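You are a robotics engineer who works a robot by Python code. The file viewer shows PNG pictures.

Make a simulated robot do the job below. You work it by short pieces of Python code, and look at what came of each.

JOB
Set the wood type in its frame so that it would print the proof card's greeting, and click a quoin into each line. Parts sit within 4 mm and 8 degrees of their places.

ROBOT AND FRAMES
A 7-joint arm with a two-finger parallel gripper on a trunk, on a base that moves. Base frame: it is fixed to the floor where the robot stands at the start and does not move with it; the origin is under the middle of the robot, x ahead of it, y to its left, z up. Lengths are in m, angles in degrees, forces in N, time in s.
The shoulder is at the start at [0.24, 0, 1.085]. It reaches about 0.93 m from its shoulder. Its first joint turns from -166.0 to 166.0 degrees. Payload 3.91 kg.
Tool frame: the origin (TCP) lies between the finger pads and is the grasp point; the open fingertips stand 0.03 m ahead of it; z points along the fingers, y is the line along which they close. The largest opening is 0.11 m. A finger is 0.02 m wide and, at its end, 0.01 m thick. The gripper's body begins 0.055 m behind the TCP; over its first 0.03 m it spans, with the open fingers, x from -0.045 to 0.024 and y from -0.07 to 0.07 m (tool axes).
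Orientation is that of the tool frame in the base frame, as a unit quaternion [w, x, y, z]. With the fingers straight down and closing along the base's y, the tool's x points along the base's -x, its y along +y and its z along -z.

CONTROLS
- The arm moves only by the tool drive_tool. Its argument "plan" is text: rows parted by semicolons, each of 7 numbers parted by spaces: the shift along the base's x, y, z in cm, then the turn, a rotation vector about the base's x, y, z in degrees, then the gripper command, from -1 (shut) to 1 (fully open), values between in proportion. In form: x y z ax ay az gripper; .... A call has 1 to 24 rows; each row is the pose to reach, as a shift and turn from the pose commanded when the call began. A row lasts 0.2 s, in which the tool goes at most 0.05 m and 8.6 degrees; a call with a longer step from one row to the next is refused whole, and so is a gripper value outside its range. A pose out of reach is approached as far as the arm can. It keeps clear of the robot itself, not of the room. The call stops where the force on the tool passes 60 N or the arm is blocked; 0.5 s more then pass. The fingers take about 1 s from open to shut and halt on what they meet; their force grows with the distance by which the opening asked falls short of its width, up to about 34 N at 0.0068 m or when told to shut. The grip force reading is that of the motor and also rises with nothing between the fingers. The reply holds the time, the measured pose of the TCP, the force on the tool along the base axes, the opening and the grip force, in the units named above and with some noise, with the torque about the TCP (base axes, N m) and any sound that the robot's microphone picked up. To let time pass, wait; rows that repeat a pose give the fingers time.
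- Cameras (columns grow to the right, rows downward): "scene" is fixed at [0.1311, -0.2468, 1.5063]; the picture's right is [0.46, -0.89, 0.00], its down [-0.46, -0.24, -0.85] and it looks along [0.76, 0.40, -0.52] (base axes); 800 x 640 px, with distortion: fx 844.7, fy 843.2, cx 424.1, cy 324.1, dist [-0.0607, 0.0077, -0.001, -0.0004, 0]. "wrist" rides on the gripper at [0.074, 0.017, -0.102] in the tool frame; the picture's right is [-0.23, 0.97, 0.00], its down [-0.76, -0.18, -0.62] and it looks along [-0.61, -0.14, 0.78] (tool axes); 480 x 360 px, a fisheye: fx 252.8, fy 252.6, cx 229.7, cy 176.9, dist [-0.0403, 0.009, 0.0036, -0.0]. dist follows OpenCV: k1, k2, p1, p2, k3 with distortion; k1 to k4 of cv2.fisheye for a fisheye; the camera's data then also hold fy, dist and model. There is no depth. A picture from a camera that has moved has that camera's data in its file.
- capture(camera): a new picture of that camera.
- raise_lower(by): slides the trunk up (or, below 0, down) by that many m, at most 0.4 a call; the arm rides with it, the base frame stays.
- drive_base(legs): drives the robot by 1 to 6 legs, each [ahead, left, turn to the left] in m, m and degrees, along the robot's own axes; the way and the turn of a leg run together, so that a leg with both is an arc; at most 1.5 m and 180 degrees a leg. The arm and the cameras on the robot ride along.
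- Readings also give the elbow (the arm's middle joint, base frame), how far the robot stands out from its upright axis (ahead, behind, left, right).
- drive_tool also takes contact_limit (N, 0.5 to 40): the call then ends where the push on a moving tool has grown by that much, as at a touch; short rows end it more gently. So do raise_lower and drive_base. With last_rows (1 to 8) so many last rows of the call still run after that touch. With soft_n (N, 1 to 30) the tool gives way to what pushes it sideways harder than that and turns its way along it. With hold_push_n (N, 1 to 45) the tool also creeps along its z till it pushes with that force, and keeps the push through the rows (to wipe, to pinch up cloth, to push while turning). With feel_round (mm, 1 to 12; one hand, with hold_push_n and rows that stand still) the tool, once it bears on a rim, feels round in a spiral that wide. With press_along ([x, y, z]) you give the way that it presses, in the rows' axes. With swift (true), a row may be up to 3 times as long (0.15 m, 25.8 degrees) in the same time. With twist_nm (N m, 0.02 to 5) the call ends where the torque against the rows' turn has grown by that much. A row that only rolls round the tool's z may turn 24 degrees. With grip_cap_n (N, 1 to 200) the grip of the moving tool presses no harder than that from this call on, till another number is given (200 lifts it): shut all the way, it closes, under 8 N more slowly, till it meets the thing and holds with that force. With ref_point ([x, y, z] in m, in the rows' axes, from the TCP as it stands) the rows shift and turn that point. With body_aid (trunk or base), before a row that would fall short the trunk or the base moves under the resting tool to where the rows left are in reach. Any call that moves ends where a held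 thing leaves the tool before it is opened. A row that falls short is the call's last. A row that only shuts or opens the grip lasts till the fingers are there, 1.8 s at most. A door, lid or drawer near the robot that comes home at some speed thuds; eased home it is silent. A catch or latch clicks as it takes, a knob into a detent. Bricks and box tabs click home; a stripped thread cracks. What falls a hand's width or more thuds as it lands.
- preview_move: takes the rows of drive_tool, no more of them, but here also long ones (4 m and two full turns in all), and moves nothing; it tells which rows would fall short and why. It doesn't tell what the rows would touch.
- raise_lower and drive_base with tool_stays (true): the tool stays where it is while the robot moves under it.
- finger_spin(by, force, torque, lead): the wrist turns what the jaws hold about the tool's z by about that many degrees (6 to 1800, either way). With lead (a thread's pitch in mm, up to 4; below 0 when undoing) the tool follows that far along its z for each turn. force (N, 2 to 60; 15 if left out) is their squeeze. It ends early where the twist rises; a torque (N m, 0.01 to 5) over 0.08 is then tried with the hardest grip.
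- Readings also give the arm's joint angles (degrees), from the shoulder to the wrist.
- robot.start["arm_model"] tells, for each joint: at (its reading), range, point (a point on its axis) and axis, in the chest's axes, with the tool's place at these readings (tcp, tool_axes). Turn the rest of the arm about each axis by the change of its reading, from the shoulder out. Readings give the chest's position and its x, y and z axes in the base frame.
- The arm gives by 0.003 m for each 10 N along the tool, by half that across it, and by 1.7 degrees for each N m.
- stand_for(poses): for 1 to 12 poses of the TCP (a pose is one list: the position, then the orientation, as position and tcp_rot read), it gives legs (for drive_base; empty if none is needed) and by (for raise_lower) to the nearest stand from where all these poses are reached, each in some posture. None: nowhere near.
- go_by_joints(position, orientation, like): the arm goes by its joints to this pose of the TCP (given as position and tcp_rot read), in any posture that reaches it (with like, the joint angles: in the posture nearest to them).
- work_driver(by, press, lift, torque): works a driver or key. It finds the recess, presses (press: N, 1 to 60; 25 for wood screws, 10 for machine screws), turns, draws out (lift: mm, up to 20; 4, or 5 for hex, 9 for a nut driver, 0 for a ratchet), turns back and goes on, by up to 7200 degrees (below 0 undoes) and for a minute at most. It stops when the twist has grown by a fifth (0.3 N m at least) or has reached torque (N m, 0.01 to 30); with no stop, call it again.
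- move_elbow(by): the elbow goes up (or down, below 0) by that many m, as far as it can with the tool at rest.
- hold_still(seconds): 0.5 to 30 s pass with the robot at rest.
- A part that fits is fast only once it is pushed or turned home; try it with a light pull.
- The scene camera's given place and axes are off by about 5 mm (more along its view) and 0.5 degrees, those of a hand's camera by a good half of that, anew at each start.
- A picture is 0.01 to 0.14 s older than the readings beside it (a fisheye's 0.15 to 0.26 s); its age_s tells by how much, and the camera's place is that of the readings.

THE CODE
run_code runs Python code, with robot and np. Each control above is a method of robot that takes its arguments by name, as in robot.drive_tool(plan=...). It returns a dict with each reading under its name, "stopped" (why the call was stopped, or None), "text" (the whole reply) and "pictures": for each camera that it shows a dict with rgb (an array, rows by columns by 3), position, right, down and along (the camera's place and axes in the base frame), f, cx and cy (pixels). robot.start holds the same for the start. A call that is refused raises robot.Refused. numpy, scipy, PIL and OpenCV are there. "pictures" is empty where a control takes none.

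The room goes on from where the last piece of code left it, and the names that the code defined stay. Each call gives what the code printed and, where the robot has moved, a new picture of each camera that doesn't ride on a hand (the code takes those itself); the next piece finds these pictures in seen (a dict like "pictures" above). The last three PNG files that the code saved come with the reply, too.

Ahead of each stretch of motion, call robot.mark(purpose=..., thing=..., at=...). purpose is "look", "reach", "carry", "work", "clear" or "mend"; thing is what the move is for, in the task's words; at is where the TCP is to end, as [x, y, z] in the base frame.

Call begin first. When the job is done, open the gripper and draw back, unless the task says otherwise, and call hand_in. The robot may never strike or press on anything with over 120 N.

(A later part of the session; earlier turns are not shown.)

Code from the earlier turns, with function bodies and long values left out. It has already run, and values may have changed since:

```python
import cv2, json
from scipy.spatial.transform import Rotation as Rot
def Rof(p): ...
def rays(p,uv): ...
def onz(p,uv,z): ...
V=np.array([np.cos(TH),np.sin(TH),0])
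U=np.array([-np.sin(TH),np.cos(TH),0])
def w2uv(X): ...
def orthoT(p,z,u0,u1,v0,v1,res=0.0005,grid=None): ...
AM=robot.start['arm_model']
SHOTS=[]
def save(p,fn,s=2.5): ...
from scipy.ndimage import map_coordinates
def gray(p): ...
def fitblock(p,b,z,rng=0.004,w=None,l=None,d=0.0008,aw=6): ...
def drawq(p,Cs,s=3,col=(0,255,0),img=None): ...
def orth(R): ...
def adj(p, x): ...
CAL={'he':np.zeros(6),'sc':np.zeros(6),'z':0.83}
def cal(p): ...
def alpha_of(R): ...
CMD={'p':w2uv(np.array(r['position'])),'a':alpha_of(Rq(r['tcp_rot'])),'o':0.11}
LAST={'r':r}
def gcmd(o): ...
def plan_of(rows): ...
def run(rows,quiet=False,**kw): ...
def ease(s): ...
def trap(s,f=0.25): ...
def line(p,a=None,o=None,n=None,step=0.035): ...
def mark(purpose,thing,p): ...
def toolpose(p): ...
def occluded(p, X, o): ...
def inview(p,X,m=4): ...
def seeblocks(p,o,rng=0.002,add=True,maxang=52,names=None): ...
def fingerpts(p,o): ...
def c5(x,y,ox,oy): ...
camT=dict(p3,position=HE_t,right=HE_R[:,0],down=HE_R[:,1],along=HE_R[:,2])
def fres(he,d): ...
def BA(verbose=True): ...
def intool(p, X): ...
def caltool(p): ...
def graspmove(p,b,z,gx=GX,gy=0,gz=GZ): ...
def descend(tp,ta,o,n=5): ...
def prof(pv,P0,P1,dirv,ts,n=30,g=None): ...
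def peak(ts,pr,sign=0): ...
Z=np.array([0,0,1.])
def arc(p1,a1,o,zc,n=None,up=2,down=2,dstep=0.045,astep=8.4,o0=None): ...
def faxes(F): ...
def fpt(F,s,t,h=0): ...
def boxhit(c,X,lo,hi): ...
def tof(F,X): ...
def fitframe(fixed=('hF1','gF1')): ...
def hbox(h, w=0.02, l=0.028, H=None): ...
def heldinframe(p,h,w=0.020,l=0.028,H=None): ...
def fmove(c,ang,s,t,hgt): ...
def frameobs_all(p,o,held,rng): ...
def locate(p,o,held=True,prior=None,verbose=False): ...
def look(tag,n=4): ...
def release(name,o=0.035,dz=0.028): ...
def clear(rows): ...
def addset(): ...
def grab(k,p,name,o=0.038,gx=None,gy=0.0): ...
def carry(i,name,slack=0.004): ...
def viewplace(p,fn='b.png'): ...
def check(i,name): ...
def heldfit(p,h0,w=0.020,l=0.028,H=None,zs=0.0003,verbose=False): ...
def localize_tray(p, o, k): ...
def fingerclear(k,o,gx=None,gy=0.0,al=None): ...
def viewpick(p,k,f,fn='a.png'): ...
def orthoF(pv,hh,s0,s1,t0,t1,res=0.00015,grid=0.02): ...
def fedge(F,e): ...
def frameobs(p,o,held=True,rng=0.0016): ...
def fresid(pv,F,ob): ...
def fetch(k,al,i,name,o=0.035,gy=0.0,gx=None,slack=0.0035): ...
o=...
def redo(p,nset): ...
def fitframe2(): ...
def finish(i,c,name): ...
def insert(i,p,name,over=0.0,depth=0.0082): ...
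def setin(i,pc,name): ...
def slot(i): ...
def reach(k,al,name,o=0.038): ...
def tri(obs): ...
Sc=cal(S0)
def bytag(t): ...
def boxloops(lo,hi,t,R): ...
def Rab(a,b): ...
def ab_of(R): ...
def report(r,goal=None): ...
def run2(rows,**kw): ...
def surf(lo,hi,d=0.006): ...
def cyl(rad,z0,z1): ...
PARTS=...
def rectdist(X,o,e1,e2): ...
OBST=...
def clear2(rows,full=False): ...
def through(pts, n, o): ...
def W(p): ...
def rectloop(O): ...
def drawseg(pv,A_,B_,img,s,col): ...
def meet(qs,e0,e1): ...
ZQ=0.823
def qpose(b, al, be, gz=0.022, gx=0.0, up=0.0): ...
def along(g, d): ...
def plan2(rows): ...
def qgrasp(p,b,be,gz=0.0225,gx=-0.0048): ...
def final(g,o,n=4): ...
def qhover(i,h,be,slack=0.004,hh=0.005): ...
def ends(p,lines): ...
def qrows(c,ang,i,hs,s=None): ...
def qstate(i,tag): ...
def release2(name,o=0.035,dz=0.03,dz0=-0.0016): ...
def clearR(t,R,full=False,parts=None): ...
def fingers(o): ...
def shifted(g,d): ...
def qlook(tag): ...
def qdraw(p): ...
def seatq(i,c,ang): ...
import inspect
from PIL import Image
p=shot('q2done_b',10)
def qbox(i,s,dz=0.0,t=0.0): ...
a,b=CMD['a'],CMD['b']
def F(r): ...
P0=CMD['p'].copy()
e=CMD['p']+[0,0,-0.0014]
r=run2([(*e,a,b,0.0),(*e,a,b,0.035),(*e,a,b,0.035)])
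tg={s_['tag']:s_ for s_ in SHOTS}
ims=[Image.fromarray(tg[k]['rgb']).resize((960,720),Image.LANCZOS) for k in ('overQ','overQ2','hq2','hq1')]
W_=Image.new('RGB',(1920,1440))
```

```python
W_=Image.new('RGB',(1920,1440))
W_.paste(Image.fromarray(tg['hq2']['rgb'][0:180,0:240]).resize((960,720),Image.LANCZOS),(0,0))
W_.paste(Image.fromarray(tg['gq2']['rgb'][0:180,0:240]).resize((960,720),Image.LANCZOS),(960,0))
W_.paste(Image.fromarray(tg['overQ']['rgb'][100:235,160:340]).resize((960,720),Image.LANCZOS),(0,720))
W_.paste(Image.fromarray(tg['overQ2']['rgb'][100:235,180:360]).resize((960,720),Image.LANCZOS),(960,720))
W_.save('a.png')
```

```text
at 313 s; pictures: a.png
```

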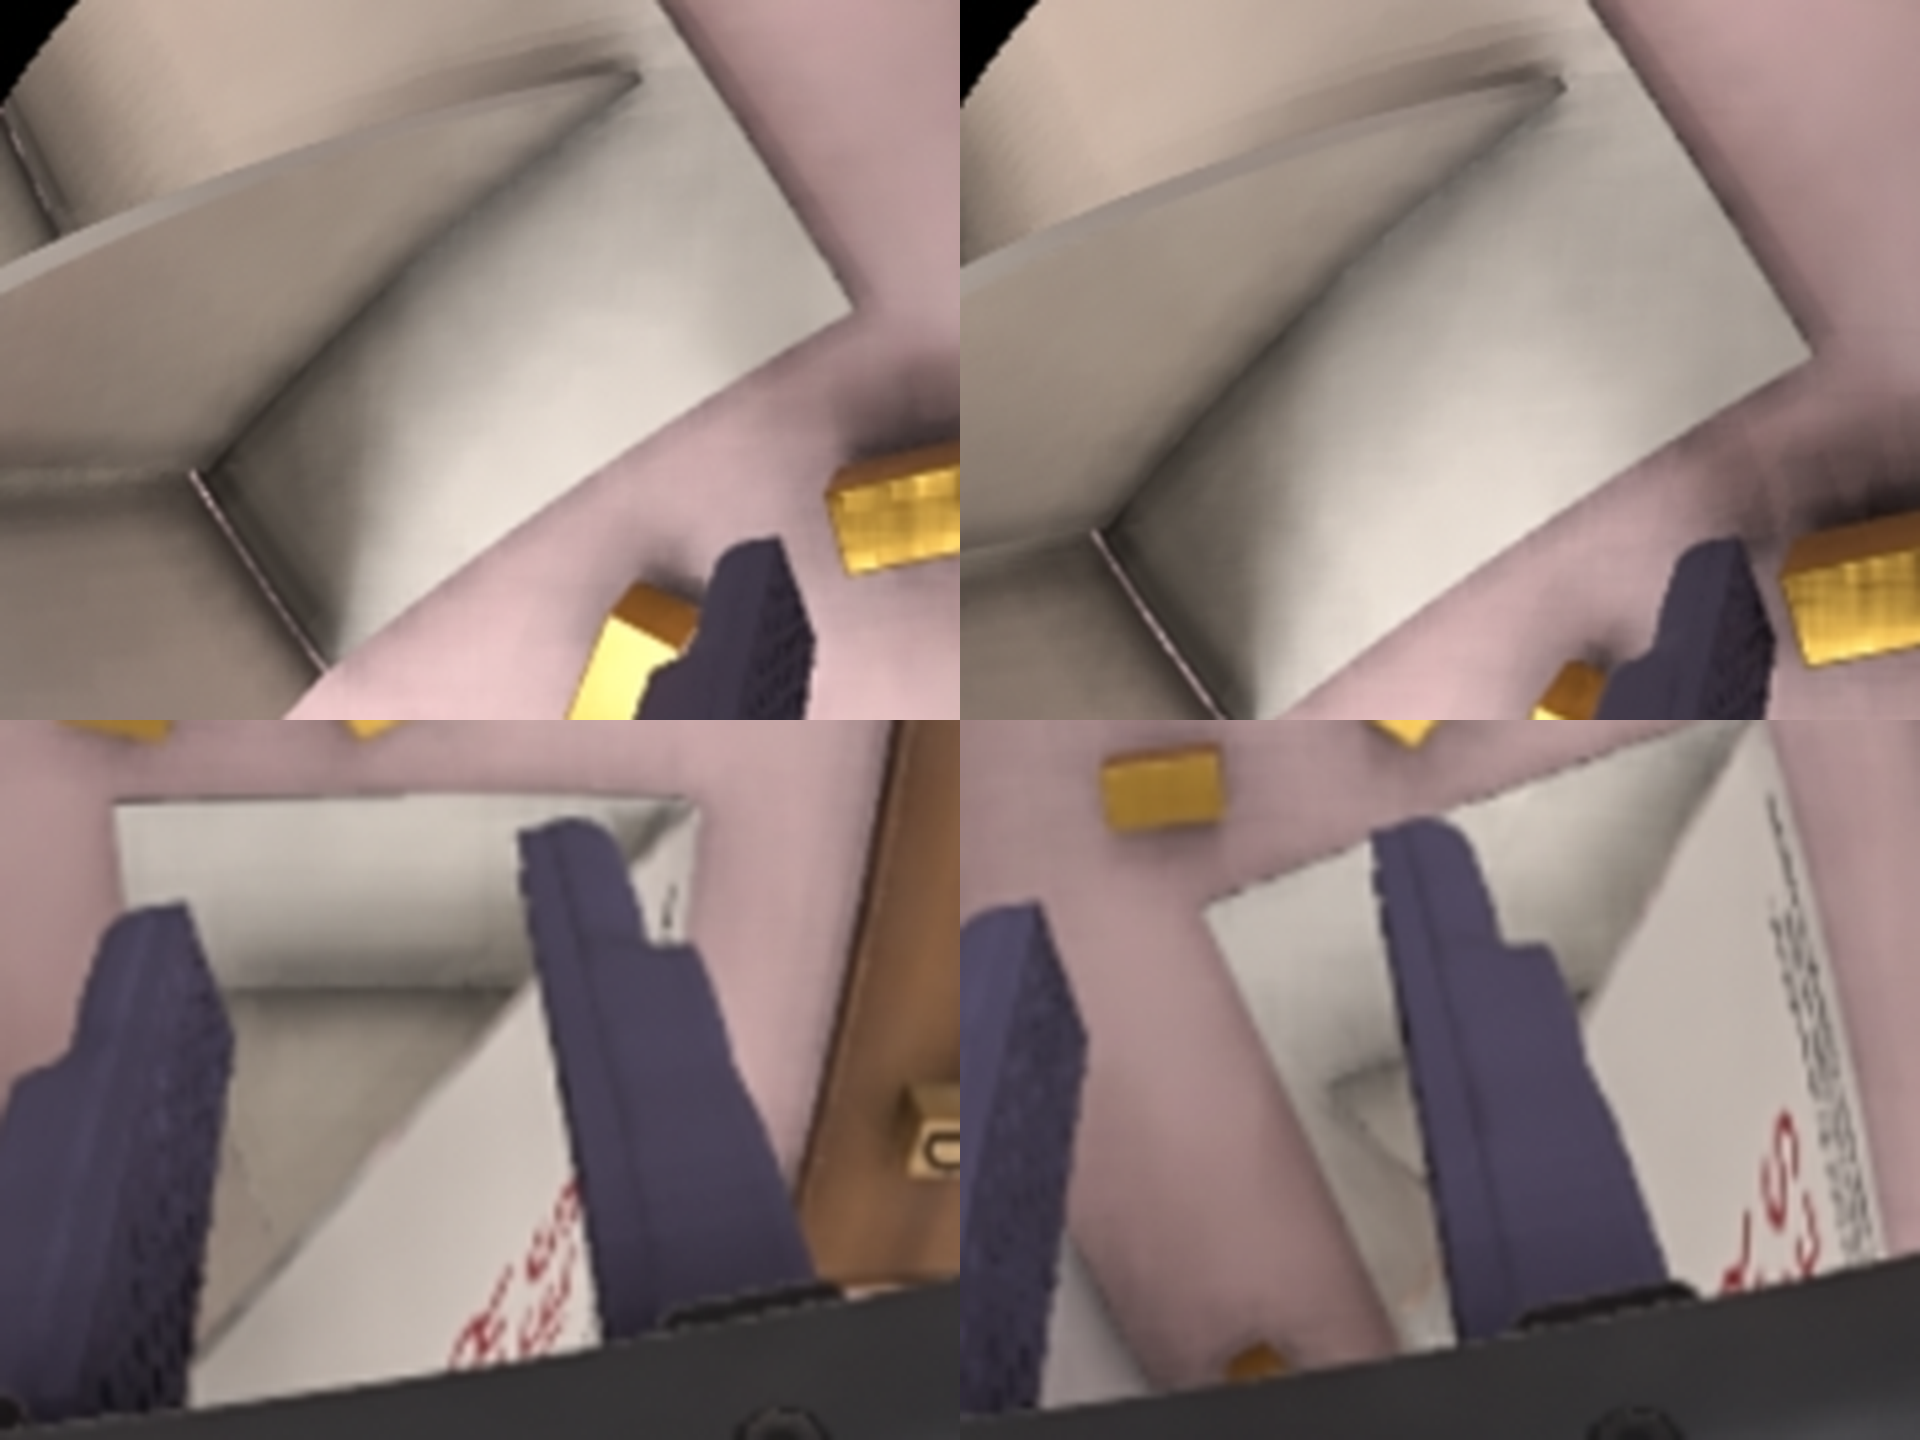

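```python
def onu(pv,q,u):
    d=w2uv(rays(pv,q)); o=w2uv(np.array(pv['position'])); return o+d*((u-o[0])/d[:,0])[:,None]
A1,A2=cal(tg['hq2']),cal(tg['gq2'])
px=lambda x,y:(x/4-0.375,y/4-0.375)
print('strut foot',w2uv(onz(A1,[px(638,78)],0.805)).round(4),w2uv(onz(A2,[px(1562-960,88)],0.805)).round(4))
print('strut front',w2uv(onz(A1,[px(205,475)],0.805)).round(4),w2uv(onz(A2,[px(1108-960,535)],0.805)).round(4))
print('foot corner',w2uv(onz(A1,[px(853,310)],0.805)).round(4),w2uv(onz(A2,[px(1812-960,352)],0.805)).round(4))
print('foot back',w2uv(onz(A1,[px(662,5)],0.805)).round(4),w2uv(onz(A2,[px(1592-960,5)],0.805)).round(4))
print('2nd strut front',w2uv(onz(A1,[px(8,115)],0.805)).round(4))
print(onu(A1,[px(500,100),px(300,168),px(150,228),px(5,290)],0.555).round(4))
print(onu(A2,[px(500,108),px(300,175),px(150,228),px(5,285)],0.555).round(4))
O2=cal(tg['overQ2']); p2_=lambda x,y:(180+(x-960)/5.333-0.4,100+(y-720)/5.333-0.4)
print('q3',w2uv(onz(O2,[p2_(1252,1345),p2_(1230,1362),p2_(1282,1362)],0.803)).round(4), w2uv(onz(O2,[p2_(1235,1385),p2_(1285,1378)],0.823)).round(4))
print('wall',w2uv(onz(O2,[p2_(1072,1240),p2_(1150,1385)],0.803)).round(4),'strut',w2uv(onz(O2,[p2_(1332,1092)],0.805)).round(4),onu(O2,[p2_(1420,1180)],0.555).round(4))
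print('wall hq2',w2uv(onz(A1,[(290,2),(330,75),(350,140),(358,182)],0.803)).round(4))
```

```text
strut foot [[0.5557 1.04   0.805 ]] [[0.5562 1.0383 0.805 ]]
strut front [[0.5487 0.9064 0.805 ]] [[0.5485 0.9055 0.805 ]]
foot corner [[0.4976 1.0523 0.805 ]] [[0.4993 1.0512 0.805 ]]
foot back [[0.5659 1.0503 0.805 ]] [[0.5657 1.0487 0.805 ]]
2nd strut front [[0.6704 0.9004 0.805 ]]
[[0.555  1.0291 0.8429]
 [0.555  1.0132 0.8745]
 [0.555  1.0044 0.8953]
 [0.555  0.9987 0.9143]]
[[0.555  1.0317 0.8301]
 [0.555  1.0179 0.8588]
 [0.555  1.0115 0.8786]
 [0.555  1.0072 0.8958]]
q3 [[0.6318 1.0877 0.803 ]
 [0.6358 1.0964 0.803 ]
 [0.641  1.0814 0.803 ]] [[0.6297 1.0915 0.823 ]
 [0.6321 1.0769 0.823 ]]
wall [[0.5788 1.1234 0.803 ]
 [0.6363 1.1233 0.803 ]] strut [[0.558  1.0367 0.805 ]] [[0.555  1.0162 0.8674]]
wall hq2 [[0.5245 1.1263 0.803 ]
 [0.4638 1.1304 0.803 ]
 [0.4082 1.1286 0.803 ]
 [0.3658 1.1259 0.803 ]]
at 313 s; pictures: none, as the robot has not moved
```

```python
print(AM if len(str(AM))<4000 else AM.keys())
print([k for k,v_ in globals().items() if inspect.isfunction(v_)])
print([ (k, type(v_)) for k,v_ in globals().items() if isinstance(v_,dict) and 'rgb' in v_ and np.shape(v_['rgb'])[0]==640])
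```

```text
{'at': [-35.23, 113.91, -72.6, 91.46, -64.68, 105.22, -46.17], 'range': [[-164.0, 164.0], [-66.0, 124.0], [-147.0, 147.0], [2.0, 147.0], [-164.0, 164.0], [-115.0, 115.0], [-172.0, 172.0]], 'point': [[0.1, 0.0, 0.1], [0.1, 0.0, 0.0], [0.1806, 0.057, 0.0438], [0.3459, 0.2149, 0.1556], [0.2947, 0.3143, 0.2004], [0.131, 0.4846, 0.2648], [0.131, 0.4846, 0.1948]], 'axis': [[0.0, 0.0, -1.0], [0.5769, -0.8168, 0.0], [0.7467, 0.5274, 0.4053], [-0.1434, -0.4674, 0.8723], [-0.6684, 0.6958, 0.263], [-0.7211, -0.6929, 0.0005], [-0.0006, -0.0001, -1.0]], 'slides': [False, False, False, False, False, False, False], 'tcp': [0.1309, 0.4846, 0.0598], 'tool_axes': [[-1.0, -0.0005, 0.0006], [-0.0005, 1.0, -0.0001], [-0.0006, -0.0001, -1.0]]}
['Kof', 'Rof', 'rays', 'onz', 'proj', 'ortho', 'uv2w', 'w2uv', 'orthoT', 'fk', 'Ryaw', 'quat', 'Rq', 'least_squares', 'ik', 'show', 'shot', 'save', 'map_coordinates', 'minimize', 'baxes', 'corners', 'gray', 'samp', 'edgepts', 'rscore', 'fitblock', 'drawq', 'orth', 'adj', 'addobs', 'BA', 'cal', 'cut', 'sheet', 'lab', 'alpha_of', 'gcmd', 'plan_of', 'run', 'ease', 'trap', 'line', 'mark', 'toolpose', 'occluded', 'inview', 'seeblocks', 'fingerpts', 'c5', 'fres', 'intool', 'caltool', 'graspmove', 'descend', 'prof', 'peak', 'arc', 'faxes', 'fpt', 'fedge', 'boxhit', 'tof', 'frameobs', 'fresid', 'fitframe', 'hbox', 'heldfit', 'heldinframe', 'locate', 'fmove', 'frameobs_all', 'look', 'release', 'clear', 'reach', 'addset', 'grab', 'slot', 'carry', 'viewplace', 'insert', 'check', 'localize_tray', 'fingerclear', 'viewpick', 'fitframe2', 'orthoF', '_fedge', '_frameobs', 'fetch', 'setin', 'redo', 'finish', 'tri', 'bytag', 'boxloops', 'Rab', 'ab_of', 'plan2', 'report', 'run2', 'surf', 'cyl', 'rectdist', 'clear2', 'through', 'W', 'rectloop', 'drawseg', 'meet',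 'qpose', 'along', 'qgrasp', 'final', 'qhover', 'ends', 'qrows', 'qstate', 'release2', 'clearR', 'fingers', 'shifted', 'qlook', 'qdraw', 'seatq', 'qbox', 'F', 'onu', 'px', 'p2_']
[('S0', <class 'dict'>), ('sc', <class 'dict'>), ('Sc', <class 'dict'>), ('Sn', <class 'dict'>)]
at 313 s; pictures: none, as the robot has not moved
```

```python
PARTS['fing']=np.vstack([fingers(0.035),surf((-0.01,-0.028,0.005),(0.01,0.028,0.03))])
P0=CMD['p'].copy(); a,b=CMD['a'],CMD['b']
wp=[(P0[0]-0.001,P0[1],P0[2]+0.015,a,b),(P0[0]-0.004,P0[1],P0[2]+0.04,a,b),(0.685,0.715,0.97,-18,8),(0.63,0.88,1.065,-58,3),(0.58,1.055,1.05,-90,0)]
rows=through(wp,17,0.035)
for x in rows: print(np.round(x,4), clear2([x]))
print(robot.preview_move(plan=plan2(rows))['text'])
```

```text
[ 0.7074  0.6783  0.8553  0.9421 10.      0.035 ] (0.086, 'left', 'wrist')
[ 0.7061  0.6783  0.8719  0.9421 10.      0.035 ] (0.088, 'left', 'wrist')
[0.7023 0.679  0.899  0.5376 9.9588 0.035 ] (0.092, 'left', 'wrist')
[ 0.6951  0.6913  0.9344 -6.5102  9.2319  0.035 ] (0.101, 'left', 'wrist')
[  0.6865   0.7116   0.9657 -16.6038   8.1563   0.035 ] (0.115, 'left', 'wrist')
[  0.6773   0.7339   0.9907 -24.4703   7.2291   0.035 ] (0.128, 'left', 'wrist')
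[  0.6672   0.7623   1.0154 -32.2544   6.232    0.035 ] (0.139, 'left', 'body')
[ 6.56400e-01  7.95000e-01  1.03750e+00 -3.99672e+01  5.21350e+00
  3.50000e-02] (0.149, 'left', 'body')
[ 6.4550e-01  8.2990e-01  1.0546e+00 -4.7529e+01  4.2319e+00  3.5000e-02] (0.147, 'card', 'fing')
[ 6.34600e-01  8.65000e-01  1.06390e+00 -5.48599e+01  3.34560e+00
  3.50000e-02] (0.12, 'strut3', 'fing')
[ 6.24200e-01  8.98900e-01  1.06500e+00 -6.19082e+01  2.58980e+00
  3.50000e-02] (0.093, 'strut3', 'fing')
[ 6.13900e-01  9.33600e-01  1.06450e+00 -6.87586e+01  1.89140e+00
  3.50000e-02] (0.069, 'card', 'fing')
[ 6.03600e-01  9.69300e-01  1.06280e+00 -7.54209e+01  1.24530e+00
  3.50000e-02] (0.045, 'card', 'fing')
[ 5.93600e-01  1.00510e+00  1.05920e+00 -8.17395e+01  6.72400e-01
  3.50000e-02] (0.035, 'card', 'fing')
[ 5.86000e-01  1.03260e+00  1.05480e+00 -8.63725e+01  2.83100e-01
  3.50000e-02] (0.033, 'card', 'fing')
[ 5.81500e-01  1.04940e+00  1.05130e+00 -8.90998e+01  6.83000e-02
  3.50000e-02] (0.022, 'back', 'wrist')
[ 5.800e-01  1.055e+00  1.050e+00 -9.000e+01  0.000e+00  3.500e-02] (0.016, 'back', 'wrist')
every row is in reach
at 313 s; pictures: scene
```

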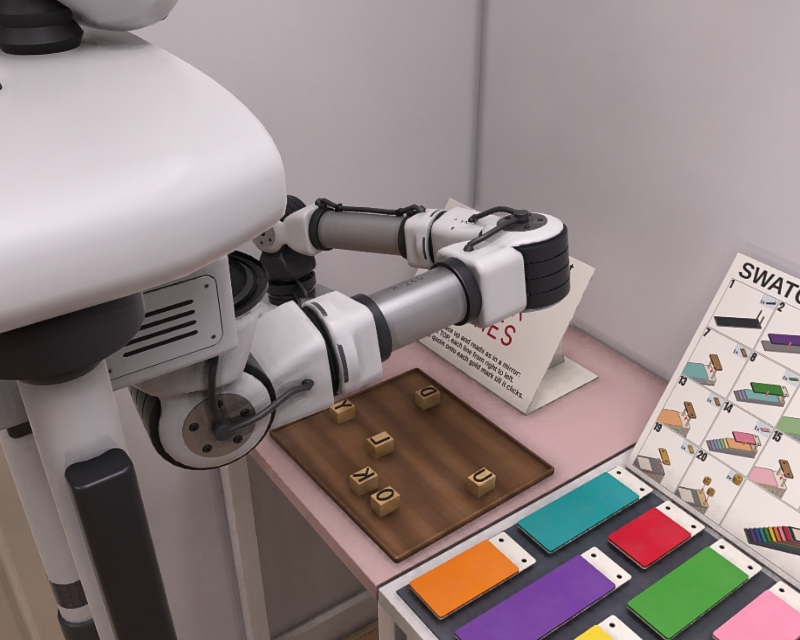

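```python
np.set_printoptions(suppress=True,linewidth=200)
wp[-1]=(0.58,1.05,1.055,-90,0)
rows=through(wp,18,0.035)
mark('reach','brass quoin',rows[-1][:3])
r=run2(rows)
p=look('overQ3',10); SC3=robot.capture(camera='scene')['pictures']['scene']; R3=LAST['r']
Image.fromarray(p['rgb']).resize((1440,1080),Image.LANCZOS).save('a.png')
```

```text
Traceback (most recent call last):
  File "code101", line 6, in <module>
    r=run2(rows)
  File "code62", line 19, in run2
    r=robot.drive_tool(plan=plan2(rows),**kw); LAST['r']=r; u,v,z,a,b,o=rows[-1]
Refused: row 5 steps farther than a row can; nothing moved
at 313 s; pictures: scene
```

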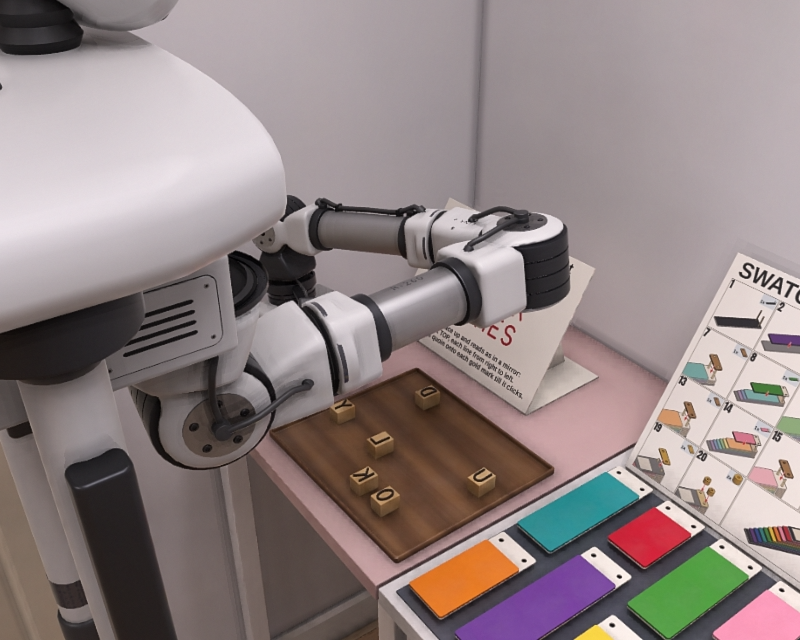

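```python
rows=through(wp,21,0.035)
print(np.abs(np.diff(np.array(rows)[:,3])).max())
mark('reach','brass quoin',rows[-1][:3])
r=run2(rows)
p=look('overQ3',10); SC3=robot.capture(camera='scene')['pictures']['scene']; R3=LAST['r']
Image.fromarray(p['rgb']).resize((1440,1080),Image.LANCZOS).save('a.png')
```

```text
8.243312561960106
t317.3 uvz [0.5784 1.0501 1.055 ] a -90.5 b 0.0 err [-1.6  0.1  0. ] F [-0.3 -0.1  0.3] open 0.0350 grip 0.2 J [15, 108, -90, 56, 105, -100, 43] el [0.36 0.77 1.19] []
at 318 s; pictures: scene, a.png
```

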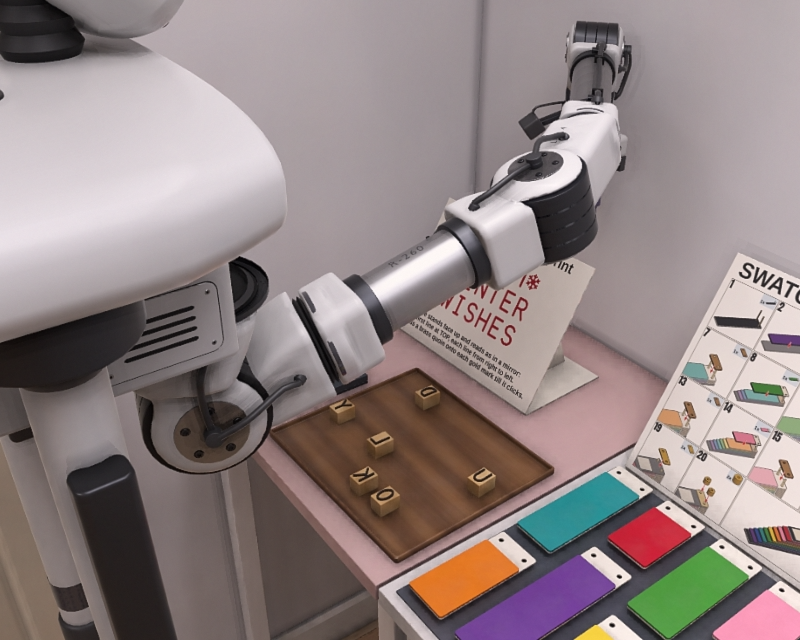

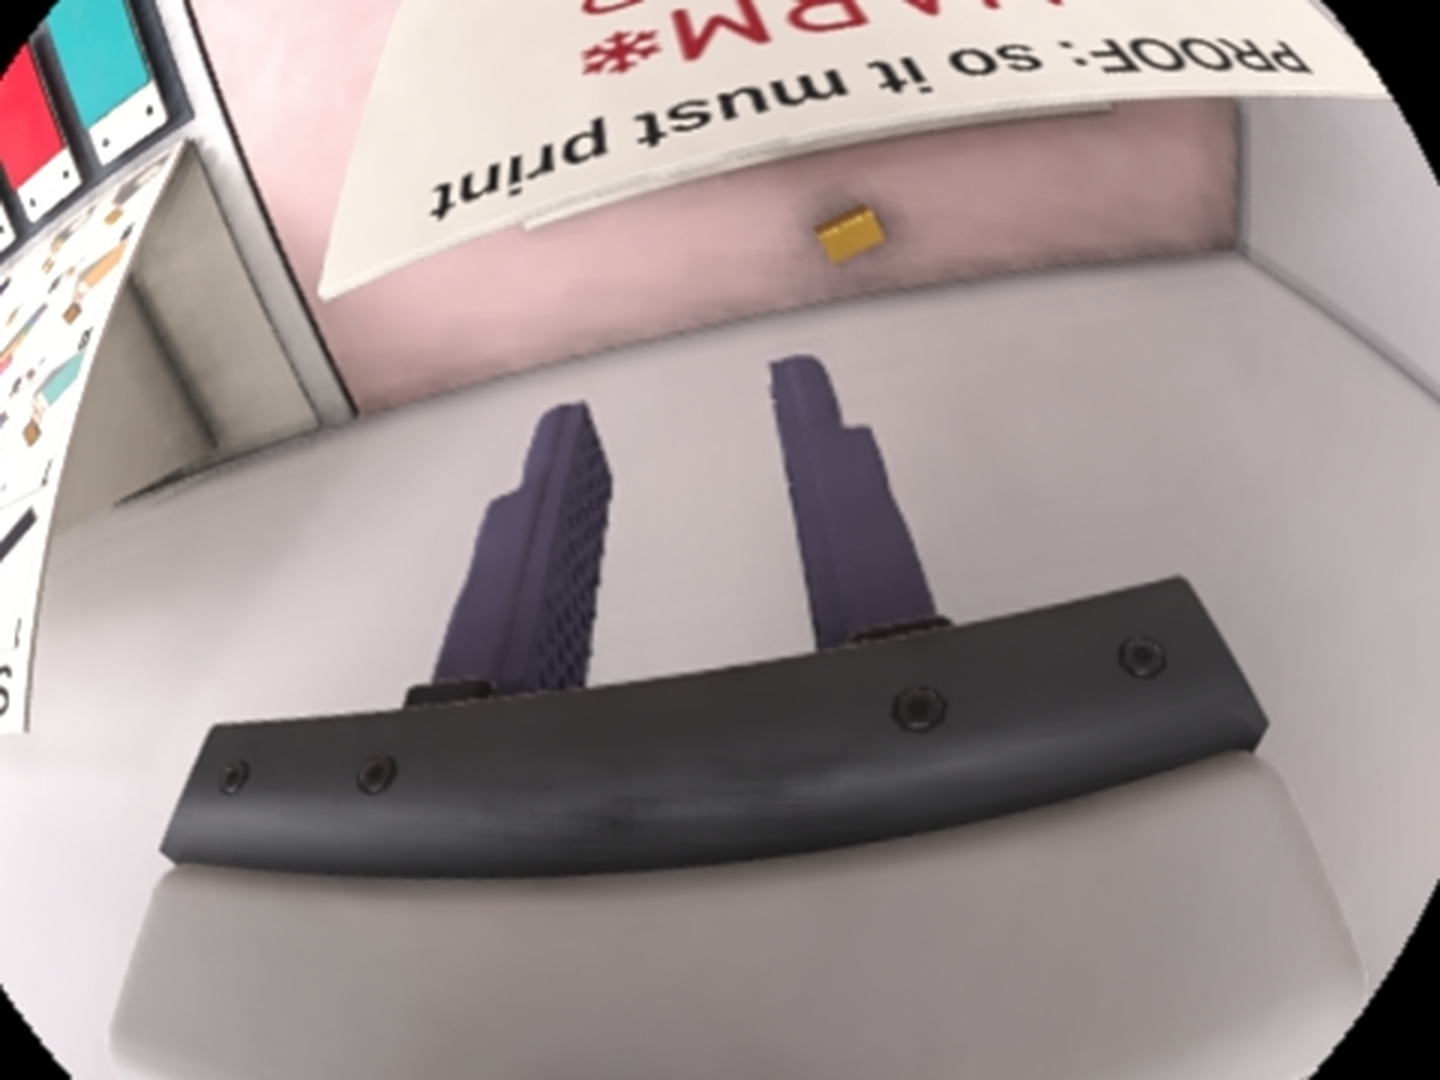

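```python
P3=cal(p)
q=w2uv(onz(P3,[(851/3,235/3)],ZQ))[0]; print(q)
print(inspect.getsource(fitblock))
best=[fitblock(P3,[q[0],q[1],ph],ZQ,0.002,0.0147,0.027,0.0005,2) for ph in (70,80,90,100,110,-80,-100)]
print(best)
o=orthoT(P3,ZQ,0.60,0.70,1.04,1.13,0.0001,0.01); save(o,'a.png') if False else Image.fromarray(o).save('a.png')
t3=lambda x,y:(x/3-0.33,y/3-0.33)
print('wall',w2uv(onz(P3,[t3(360,416),t3(600,350),t3(850,293),t3(1050,265),t3(1243,245)],0.803)).round(4))
print('foot',w2uv(onz(P3,[t3(527,228),t3(800,158),t3(1112,108)],0.805)).round(4))
print('top',w2uv(onz(P3,[t3(325,298),t3(500,229),t3(800,141),t3(1100,104),t3(1385,99)],0.994)).round(4))
Image.fromarray(SC3['rgb'][0:260,480:680]).resize((1000,1300),Image.LANCZOS).save('b.png')
```

```text
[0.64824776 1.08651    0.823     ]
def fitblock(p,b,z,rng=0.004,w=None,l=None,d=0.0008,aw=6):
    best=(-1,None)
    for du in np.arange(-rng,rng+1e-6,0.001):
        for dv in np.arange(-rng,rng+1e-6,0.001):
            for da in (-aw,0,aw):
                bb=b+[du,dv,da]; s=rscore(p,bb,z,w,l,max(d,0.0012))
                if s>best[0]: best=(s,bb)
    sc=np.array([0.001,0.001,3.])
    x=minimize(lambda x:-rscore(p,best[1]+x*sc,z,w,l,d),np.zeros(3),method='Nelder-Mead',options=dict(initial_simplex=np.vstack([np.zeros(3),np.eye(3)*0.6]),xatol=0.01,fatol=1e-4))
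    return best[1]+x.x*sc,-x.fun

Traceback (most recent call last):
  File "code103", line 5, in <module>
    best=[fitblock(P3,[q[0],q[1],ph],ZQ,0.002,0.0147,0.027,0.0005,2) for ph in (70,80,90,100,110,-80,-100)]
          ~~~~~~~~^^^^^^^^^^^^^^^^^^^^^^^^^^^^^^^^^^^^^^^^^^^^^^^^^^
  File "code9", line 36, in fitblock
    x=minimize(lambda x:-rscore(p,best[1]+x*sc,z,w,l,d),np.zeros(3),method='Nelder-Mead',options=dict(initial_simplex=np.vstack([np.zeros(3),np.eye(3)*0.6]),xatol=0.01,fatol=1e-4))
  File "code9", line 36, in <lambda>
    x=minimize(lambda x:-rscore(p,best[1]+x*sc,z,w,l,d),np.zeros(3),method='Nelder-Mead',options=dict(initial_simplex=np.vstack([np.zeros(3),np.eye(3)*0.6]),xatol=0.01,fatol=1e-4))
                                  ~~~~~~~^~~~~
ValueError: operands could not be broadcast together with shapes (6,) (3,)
at 318 s; pictures: none, as the robot has not moved
```

```python
best=[fitblock(P3,np.array([q[0],q[1],ph]),ZQ,0.002,0.0147,0.027,0.0005,2) for ph in (70,80,90,100,110)]
print(best)
o=orthoT(P3,ZQ,0.60,0.70,1.04,1.13,0.0001,0.01); Image.fromarray(o).save('a.png')
t3=lambda x,y:(x/3-0.33,y/3-0.33)
print('wall',w2uv(onz(P3,[t3(360,416),t3(600,350),t3(850,293),t3(1050,265),t3(1243,245)],0.803)).round(4))
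print('foot',w2uv(onz(P3,[t3(527,228),t3(800,158),t3(1112,108)],0.805)).round(4))
print('top',w2uv(onz(P3,[t3(325,298),t3(500,229),t3(800,141),t3(1100,104),t3(1385,99)],0.994)).round(4))
Image.fromarray(SC3['rgb'][0:260,480:680]).resize((1000,1300),Image.LANCZOS).save('b.png')
```

```text
[(array([ 0.64758019,  1.08497021, 79.45047895]), np.float64(3.843602054402794)), (array([  0.64782318,   1.08614472, 105.42250005]), np.float64(4.6862793551297415)), (array([  0.64782743,   1.08612873, 105.46309124]), np.float64(4.686223983550206)), (array([  0.64781989,   1.08615401, 105.43537859]), np.float64(4.68623279095273)), (array([  0.64782072,   1.08614439, 105.43487241]), np.float64(4.68629120302487))]
wall [[0.3688 1.1242 0.803 ]
 [0.5156 1.125  0.803 ]
 [0.6455 1.1228 0.803 ]
 [0.756  1.1239 0.803 ]
 [0.891  1.1225 0.803 ]]
foot [[0.5009 1.0513 0.805 ]
 [0.6335 1.0491 0.805 ]
 [0.798  1.0401 0.805 ]]
top [[0.4987 1.0118 0.994 ]
 [0.5474 1.0104 0.994 ]
 [0.6155 1.0073 0.994 ]
 [0.6875 1.0059 0.994 ]
 [0.7919 1.0008 0.994 ]]
at 318 s; pictures: a.png, b.png
```

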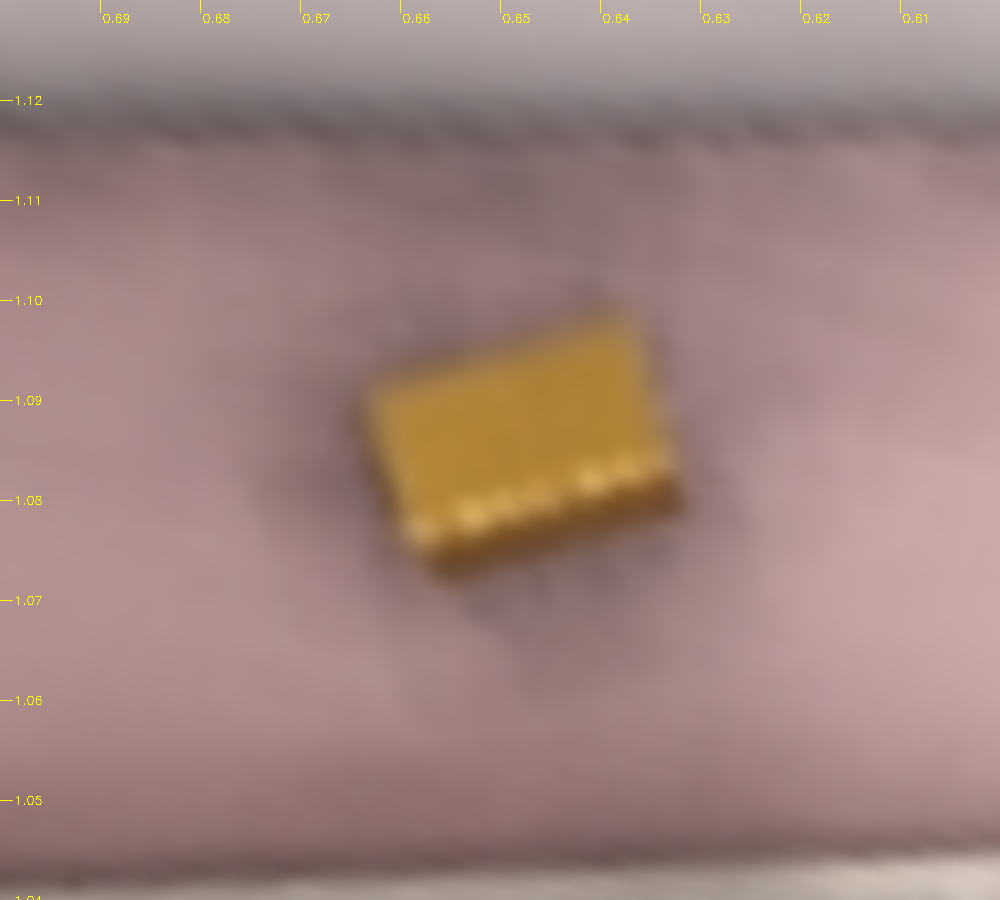

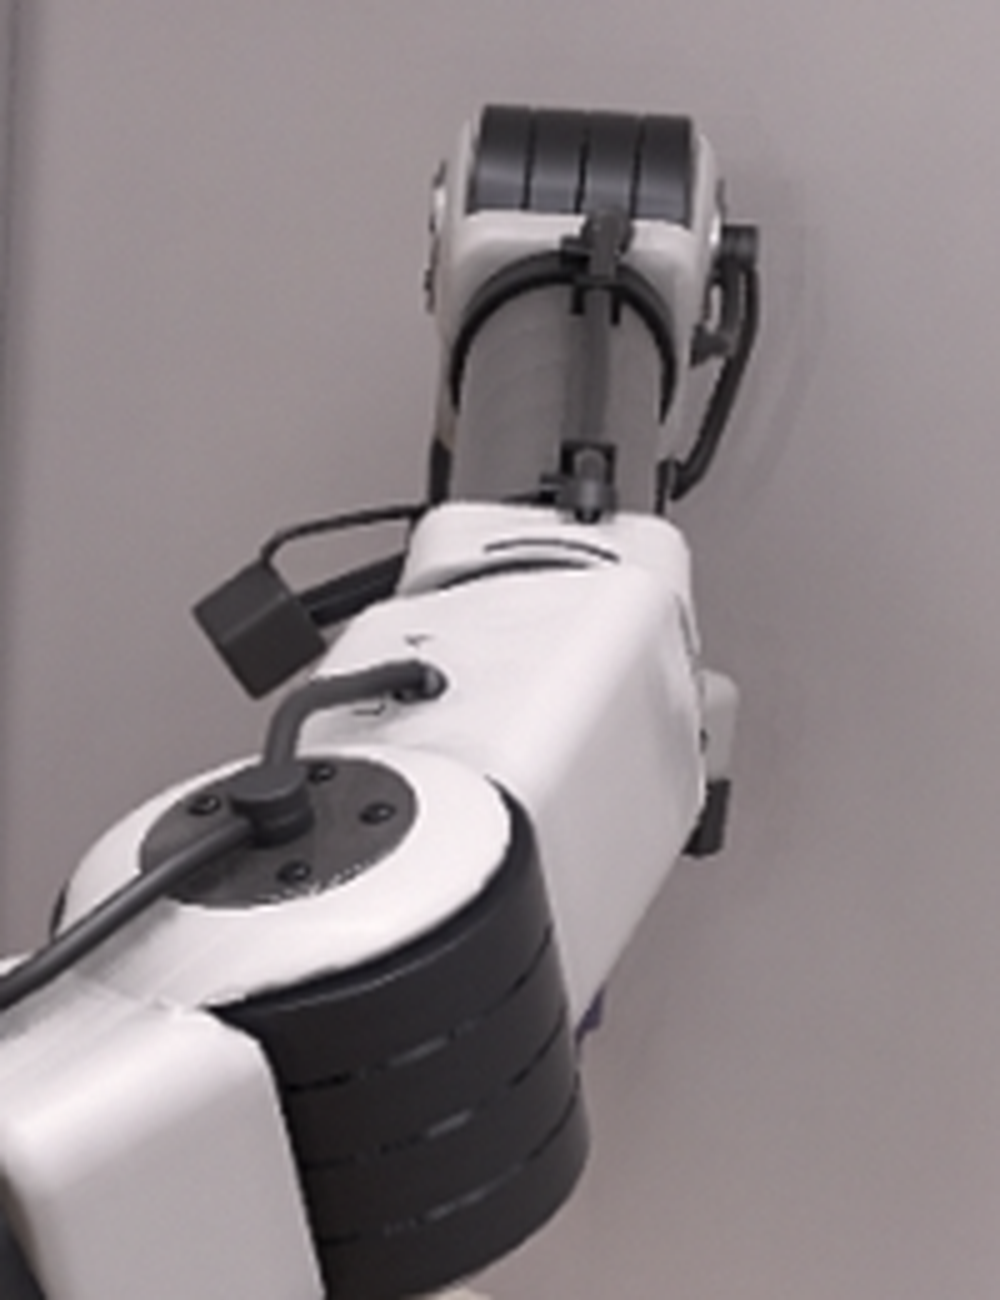

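```python
Q3=best[2][0]
scs=[robot.capture(camera='scene')['pictures']['scene'] for i in range(4)]
S3=dict(Sc,rgb=np.mean([s_['rgb'] for s_ in scs],0).round().astype(np.uint8))
t,R=caltool(p)
ct=adj(camT,CAL['he']); Rc_=orth(Rof(ct)); cc=np.array(ct['position'])-Rc_[:,2]*0.011
def loops(C): return [C[[0,1,3,2]],C[[4,5,7,6]],C[[0,1,5,4]],C[[2,3,7,6]]]
def box(lo,hi): return np.array([[x,y,z] for x in (lo[0],hi[0]) for y in (lo[1],hi[1]) for z in (lo[2],hi[2])])
cube=box([-0.011]*3,[0.011]*3)@Rc_.T+cc
circ=lambda r_,z:np.array([[r_*np.cos(a_),r_*np.sin(a_),z] for a_ in np.linspace(0,2*np.pi,16,endpoint=False)])
L_=loops(cube)+loops(box((-0.024,-0.057,-0.098),(0.024,0.057,-0.055)))+[circ(0.035,-0.205),circ(0.035,-0.135)]
a_=drawq(S3,[l@R.T+t for l in L_],6)
Image.fromarray(a_[0:1300,2900:4000]).save('a.png')
```

```text
at 318 s; pictures: a.png
```

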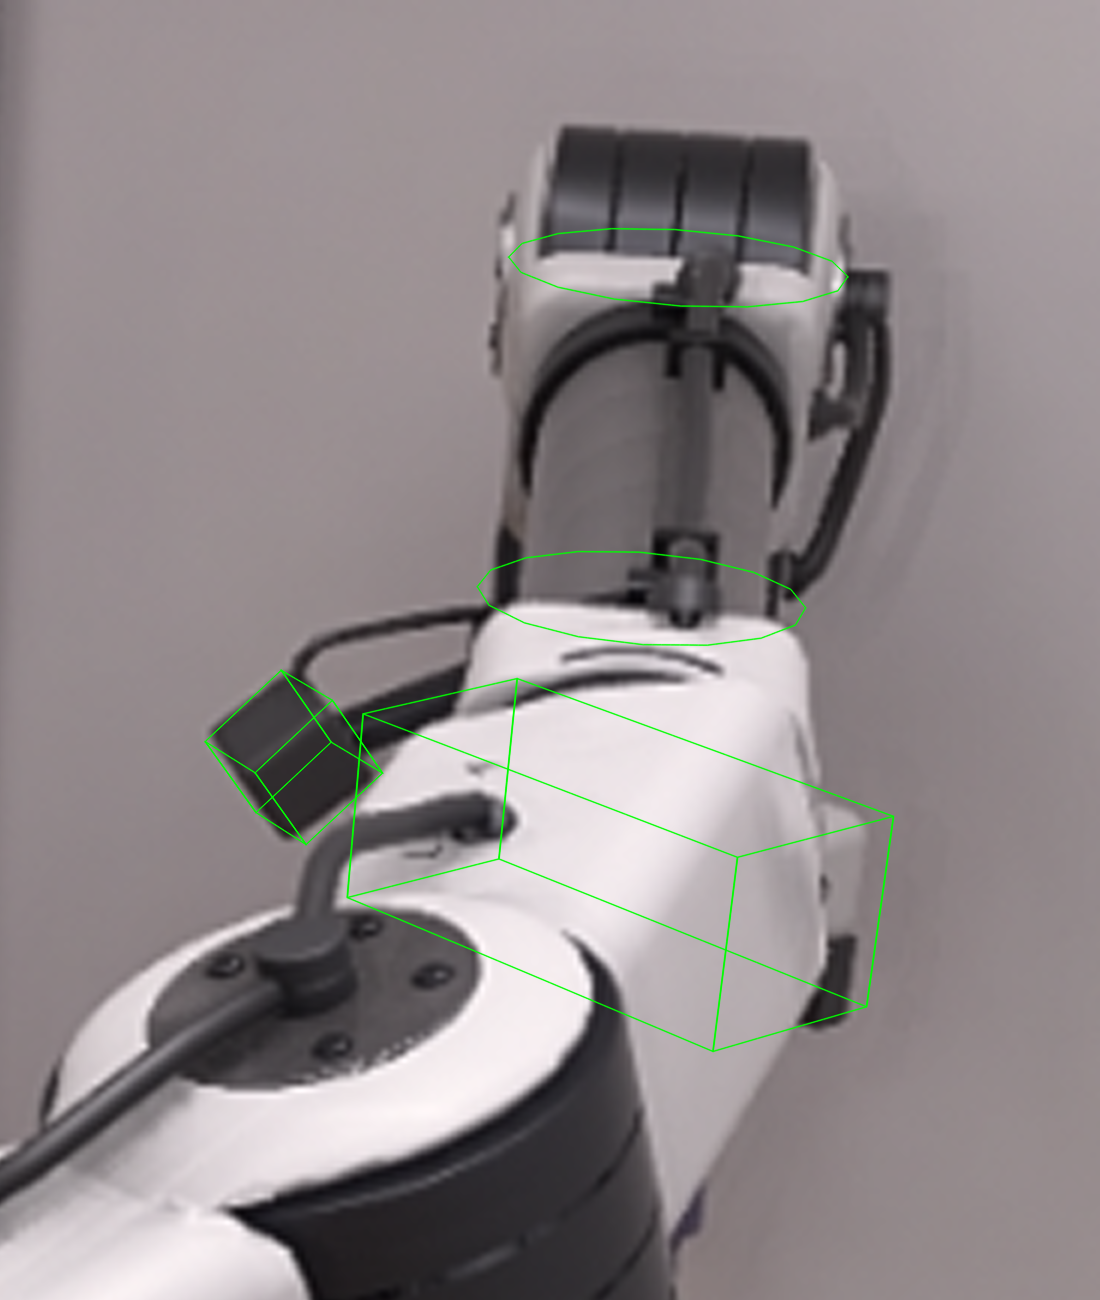

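```python
def segd(X,a,b):
    d=b-a; s=np.clip((X-a)@d/(d@d),0,1); return np.linalg.norm(X-a-s[:,None]*d,axis=1)
def polyd(X,P):
    P=np.array(P,float); n=np.cross(P[1]-P[0],P[2]-P[0]); n/=np.linalg.norm(n); ins=np.ones(len(X),bool); D=np.full(len(X),9.)
    for i in range(len(P)):
        a_,b_=P[i],P[(i+1)%len(P)]; ins&=(X-a_)@np.cross(n,b_-a_)>=0; D=np.minimum(D,segd(X,a_,b_))
    return np.where(ins,np.abs((X-P[0])@n),D)
POLY={'card':([(0.494,0.902,0.804),(0.792,0.891,0.804),(0.797,1.001,0.994),(0.4987,1.012,0.994)],0.002),
      'strut':([(0.5495,0.906,0.805),(0.556,1.039,0.805),(0.5535,0.986,0.948)],0.0015),
      'strutL':([(0.735,0.899,0.805),(0.741,1.032,0.805),(0.739,0.979,0.948)],0.0015),
      'swatch':([(0.339,0.933,0.806),(-0.06,0.933,0.806),(-0.06,1.077,1.063),(0.339,1.077,1.063)],0.002),
      'swfoot':([(0.339,0.933,0.808),(-0.06,0.933,0.808),(-0.06,1.12,0.808),(0.339,1.12,0.808)],0.002)}
WALL=1.123
def rbox(lo,hi,rad,d=0.005):
    P=surf(lo,hi,d); c=np.clip(P[:,:2],np.array(lo[:2])+rad,np.array(hi[:2])-rad); e=P[:,:2]-c; n=np.linalg.norm(e,axis=1)
    P[:,:2]=c+e*np.minimum(1,rad/np.maximum(n,1e-9))[:,None]; return P
def fing2(o):
    out=[]
    for sg in (1,-1):
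        for lo,hi in [((-0.01,0,0.008),(0.01,0.010,0.03)),((-0.01,0,-0.055),(0.01,0.017,0.008))]:
            P=surf(lo,hi,0.005); P[:,1]=sg*(P[:,1]+o/2); out.append(P)
    return np.vstack(out)
br=np.array([cc+(np.array([0.03,0.007,-0.118])-cc)*s for s in np.linspace(0,1,12)])
HP={'body':rbox((-0.024,-0.058,-0.099),(0.024,0.058,-0.055),0.006),
    'lump':surf((-0.045,-0.02,-0.085),(-0.024,0.02,-0.055),0.006),
    'cam':np.vstack([surf([-0.012]*3,[0.012]*3,0.004)@Rc_.T+cc]+[br+o_ for o_ in [(0,0.007,0.005),(0,-0.007,0.005),(0,0.007,-0.005),(0,-0.007,-0.005)]]),
    'cable':np.array([(0.085-0.05*s,0.02-0.012*s,-0.128-0.012*np.sin(s*np.pi/2)) for s in np.linspace(0,1,10)]),
    'wrist':np.vstack([cyl(0.036,-0.205,-0.1)[::2],[(0.04*np.cos(x)*np.cos(e),0.04*np.sin(x)*np.cos(e),-0.205-0.04*np.sin(e)) for x in np.linspace(0,2*np.pi,24,endpoint=False) for e in np.linspace(-0.4,1.5,8)]])}
Muv=np.array([w2uv(e) for e in np.eye(3)]).T   # world -> (u,v,z), a mirror
def clearH(tuv,R,o=0.0,full=False,skip=()):
    best={}; M=Muv@R
    for pn,P in list(HP.items())+[('fing',fing2(o) if o not in FC else FC[o])]:
        if pn in skip: continue
        X=P@M.T+tuv
        ds={k:polyd(X,v_[0]).min()-v_[1] for k,v_ in POLY.items() if not(k=='strutL' and X[:,0].max()<0.70) and not(k[:2]=='sw' and X[:,0].min()>0.40)}
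        ds['wall']=WALL-X[:,1].max()
        if pn!='fing': ds['table']=X[:,2].min()-0.806
        for k,d in ds.items(): best[(k,pn)]=round(float(d),4)
    s=sorted((d,k) for k,d in best.items())
    return s[:full] if full else s[0]
FC={o:fing2(o) for o in (0.0,0.025,0.036)}
def Rg(al,lean,az):
    # yaw al, then the body leans by lean towards az (0: to the right, 90: towards the robot)
    d=-U*np.cos(np.radians(az))-V*np.sin(np.radians(az))
    return Rot.from_rotvec(np.cross(Z,d)*np.radians(lean)).as_matrix()@Rab(al,0)
import time; t0=time.time()
tipT=lambda T,R:np.array(T)-w2uv(R[:,2])*0.03
print(clearH(tipT((0.648,1.083,0.827),Rg(-90,55,5)),Rg(-90,55,5),0.0,6),time.time()-t0)
```

```text
[(-0.0014, ('strut', 'cam')), (0.0005, ('wall', 'lump')), (0.003, ('card', 'cam')), (0.01, ('card', 'cable')), (0.014, ('wall', 'wrist')), (0.0182, ('strut', 'cable'))] 0.014904499053955078
at 318 s; pictures: none, as the robot has not moved
```

```python
def search(T,o,cond,als,leans,azs,skip=(),top=6):
    res=[]
    for al in als:
        for le in leans:
            for az in (azs if le>0 else [0]):
                R=Rg(al,le,az)
                if not cond(R): continue
                t=tipT(T,R)
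                if (t+w2uv(R[:,2])*-0.205)[1]>1.087: continue
                d=clearH(t,R,o,skip=skip); res.append((d[0],al,le,az,d[1],round(float(np.degrees(np.arcsin(R[2,1]))))))
    res.sort(reverse=True); return res[:top]
t0=time.time()
for x in search((0.646,1.083,0.815),0.025,lambda R:abs(R[2,1])<0.57,range(-180,180,10),range(0,80,10),[0,5,10,15,20,30,45,70,90,135,160,170,180],skip=('lump',),top=12): print(x)
print(time.time()-t0)
```

```text
(0.0072, -110, 40, 170, ('strutL', 'cam'), -34)
(0.0043, -110, 10, 160, ('wall', 'body'), -8)
(0.0041, -120, 10, 90, ('card', 'cam'), 5)
(0.0038, 60, 60, 160, ('strutL', 'body'), 34)
(0.0038, -100, 10, 170, ('card', 'cam'), -9)
(0.0035, -110, 10, 135, ('card', 'cam'), -4)
(0.0031, -120, 10, 135, ('wall', 'body'), -3)
(0.0031, -120, 10, 45, ('card', 'cam'), 10)
(0.0029, -130, 20, 30, ('wall', 'body'), 20)
(0.0026, -120, 10, 70, ('card', 'cam'), 8)
(0.0024, -50, 50, 15, ('wall', 'body'), 26)
(0.0024, -130, 10, 90, ('wall', 'body'), 6)
30.256492614746094
at 318 s; pictures: none, as the robot has not moved
```

```python
t0=time.time()
for x in search((0.652,1.083,0.827),0.0,lambda R:True,range(-160,-20,10),range(30,80,5),[0,4,8,12,16],top=12): print(x)
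print()
for x in search((0.674,1.080,0.817),0.0,lambda R:True,range(-160,-20,10),range(30,80,5),[0,4,8,12,16],top=12): print(x)
print(time.time()-t0)
```

```text
(0.0028, -60, 65, 12, ('strut', 'cam'), 42)
(0.0025, -50, 60, 16, ('strut', 'body'), 29)
(0.0023, -50, 55, 16, ('strut', 'cam'), 27)
(0.0015, -40, 55, 16, ('wall', 'body'), 19)
(0.0009, -60, 65, 8, ('wall', 'body'), 46)
(0.0009, -70, 65, 8, ('strut', 'cam'), 53)
(0.0007, -60, 60, 8, ('wall', 'body'), 43)
(0.0005, -60, 55, 8, ('wall', 'body'), 40)
(0.0003, -50, 60, 12, ('wall', 'body'), 32)
(0.0003, -60, 60, 12, ('strut', 'cam'), 40)
(0.0001, -30, 55, 16, ('wall', 'body'), 11)
(-0.0, -120, 55, 8, ('card', 'cam'), 49)

(0.0025, -60, 35, 12, ('card', 'wrist'), 25)
(0.0023, -110, 55, 8, ('card', 'cam'), 53)
(0.0021, -90, 50, 4, ('wall', 'lump'), 50)
(0.0021, -100, 55, 8, ('card', 'cam'), 55)
(0.0016, -70, 40, 8, ('wall', 'lump'), 35)
(0.0014, -90, 45, 4, ('card', 'cam'), 45)
(0.0011, -60, 35, 8, ('wall', 'lump'), 27)
(0.0011, -120, 50, 8, ('card', 'cam'), 45)
(0.001, -50, 30, 16, ('wall', 'body'), 16)
(0.001, -130, 35, 12, ('card', 'cam'), 30)
(0.0007, -130, 50, 8, ('wall', 'body'), 41)
(0.0005, -100, 55, 4, ('wall', 'lump'), 55)
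18.355101108551025
at 318 s; pictures: none, as the robot has not moved
```

```python
def darkline(pv,pts,horiz,w=5):
    g=cv2.GaussianBlur(pv['rgb'].astype(float).mean(2),(0,0),0.7); out=[]
    for x,y in pts:
        s=np.arange(-w,w+0.01,0.05)
        v_=map_coordinates(g,[y+0*s,x+s] if horiz else [y+s,x+0*s],order=3); v_=v_-np.linspace(v_[0],v_[-1],len(s)); k=s[np.argmin(v_)]
        out.append((x+k,y) if horiz else (x,y+k))
    return np.array(out)
a1=darkline(S3,[(483-9*y/205,y) for y in range(10,190,15)],True)
a2=darkline(P3,[(x,83.5+(x-414)*0.74) for x in range(422,476,5)],False,4)
for pv,a_ in ((S3,a1),(P3,a2)):
    d=w2uv(rays(pv,a_)); o=w2uv(np.array(pv['position'])); print(o.round(4),np.degrees(np.arctan2(d[:,1],d[:,0])).round(2))
def hdir(pv,a_):
    d=w2uv(rays(pv,a_)); an=np.median(np.arctan2(d[:,1],d[:,0])); return w2uv(np.array(pv['position']))[:2],np.array([np.cos(an),np.sin(an)])
(o1,d1),(o2,d2)=hdir(S3,a1),hdir(P3,a2)
s=np.linalg.solve(np.c_[d1,-d2],o2-o1); print('corner',o1+s[0]*d1)
Image.fromarray(p['rgb'][20:150,300:480]).resize((1440,1040),Image.LANCZOS).save('a.png')
```

```text
[-0.155   0.2369  1.5033] [40.46 40.45 40.45 40.47 40.47 40.46 40.45 40.46 40.44 40.44 40.47 40.47]
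[0.5985 0.9784 1.1565] [27.24 27.29 27.29 27.29 27.31 27.29 27.3  27.3  27.29 27.27 27.26]
corner [0.89217381 1.1299135 ]
at 318 s; pictures: a.png
```

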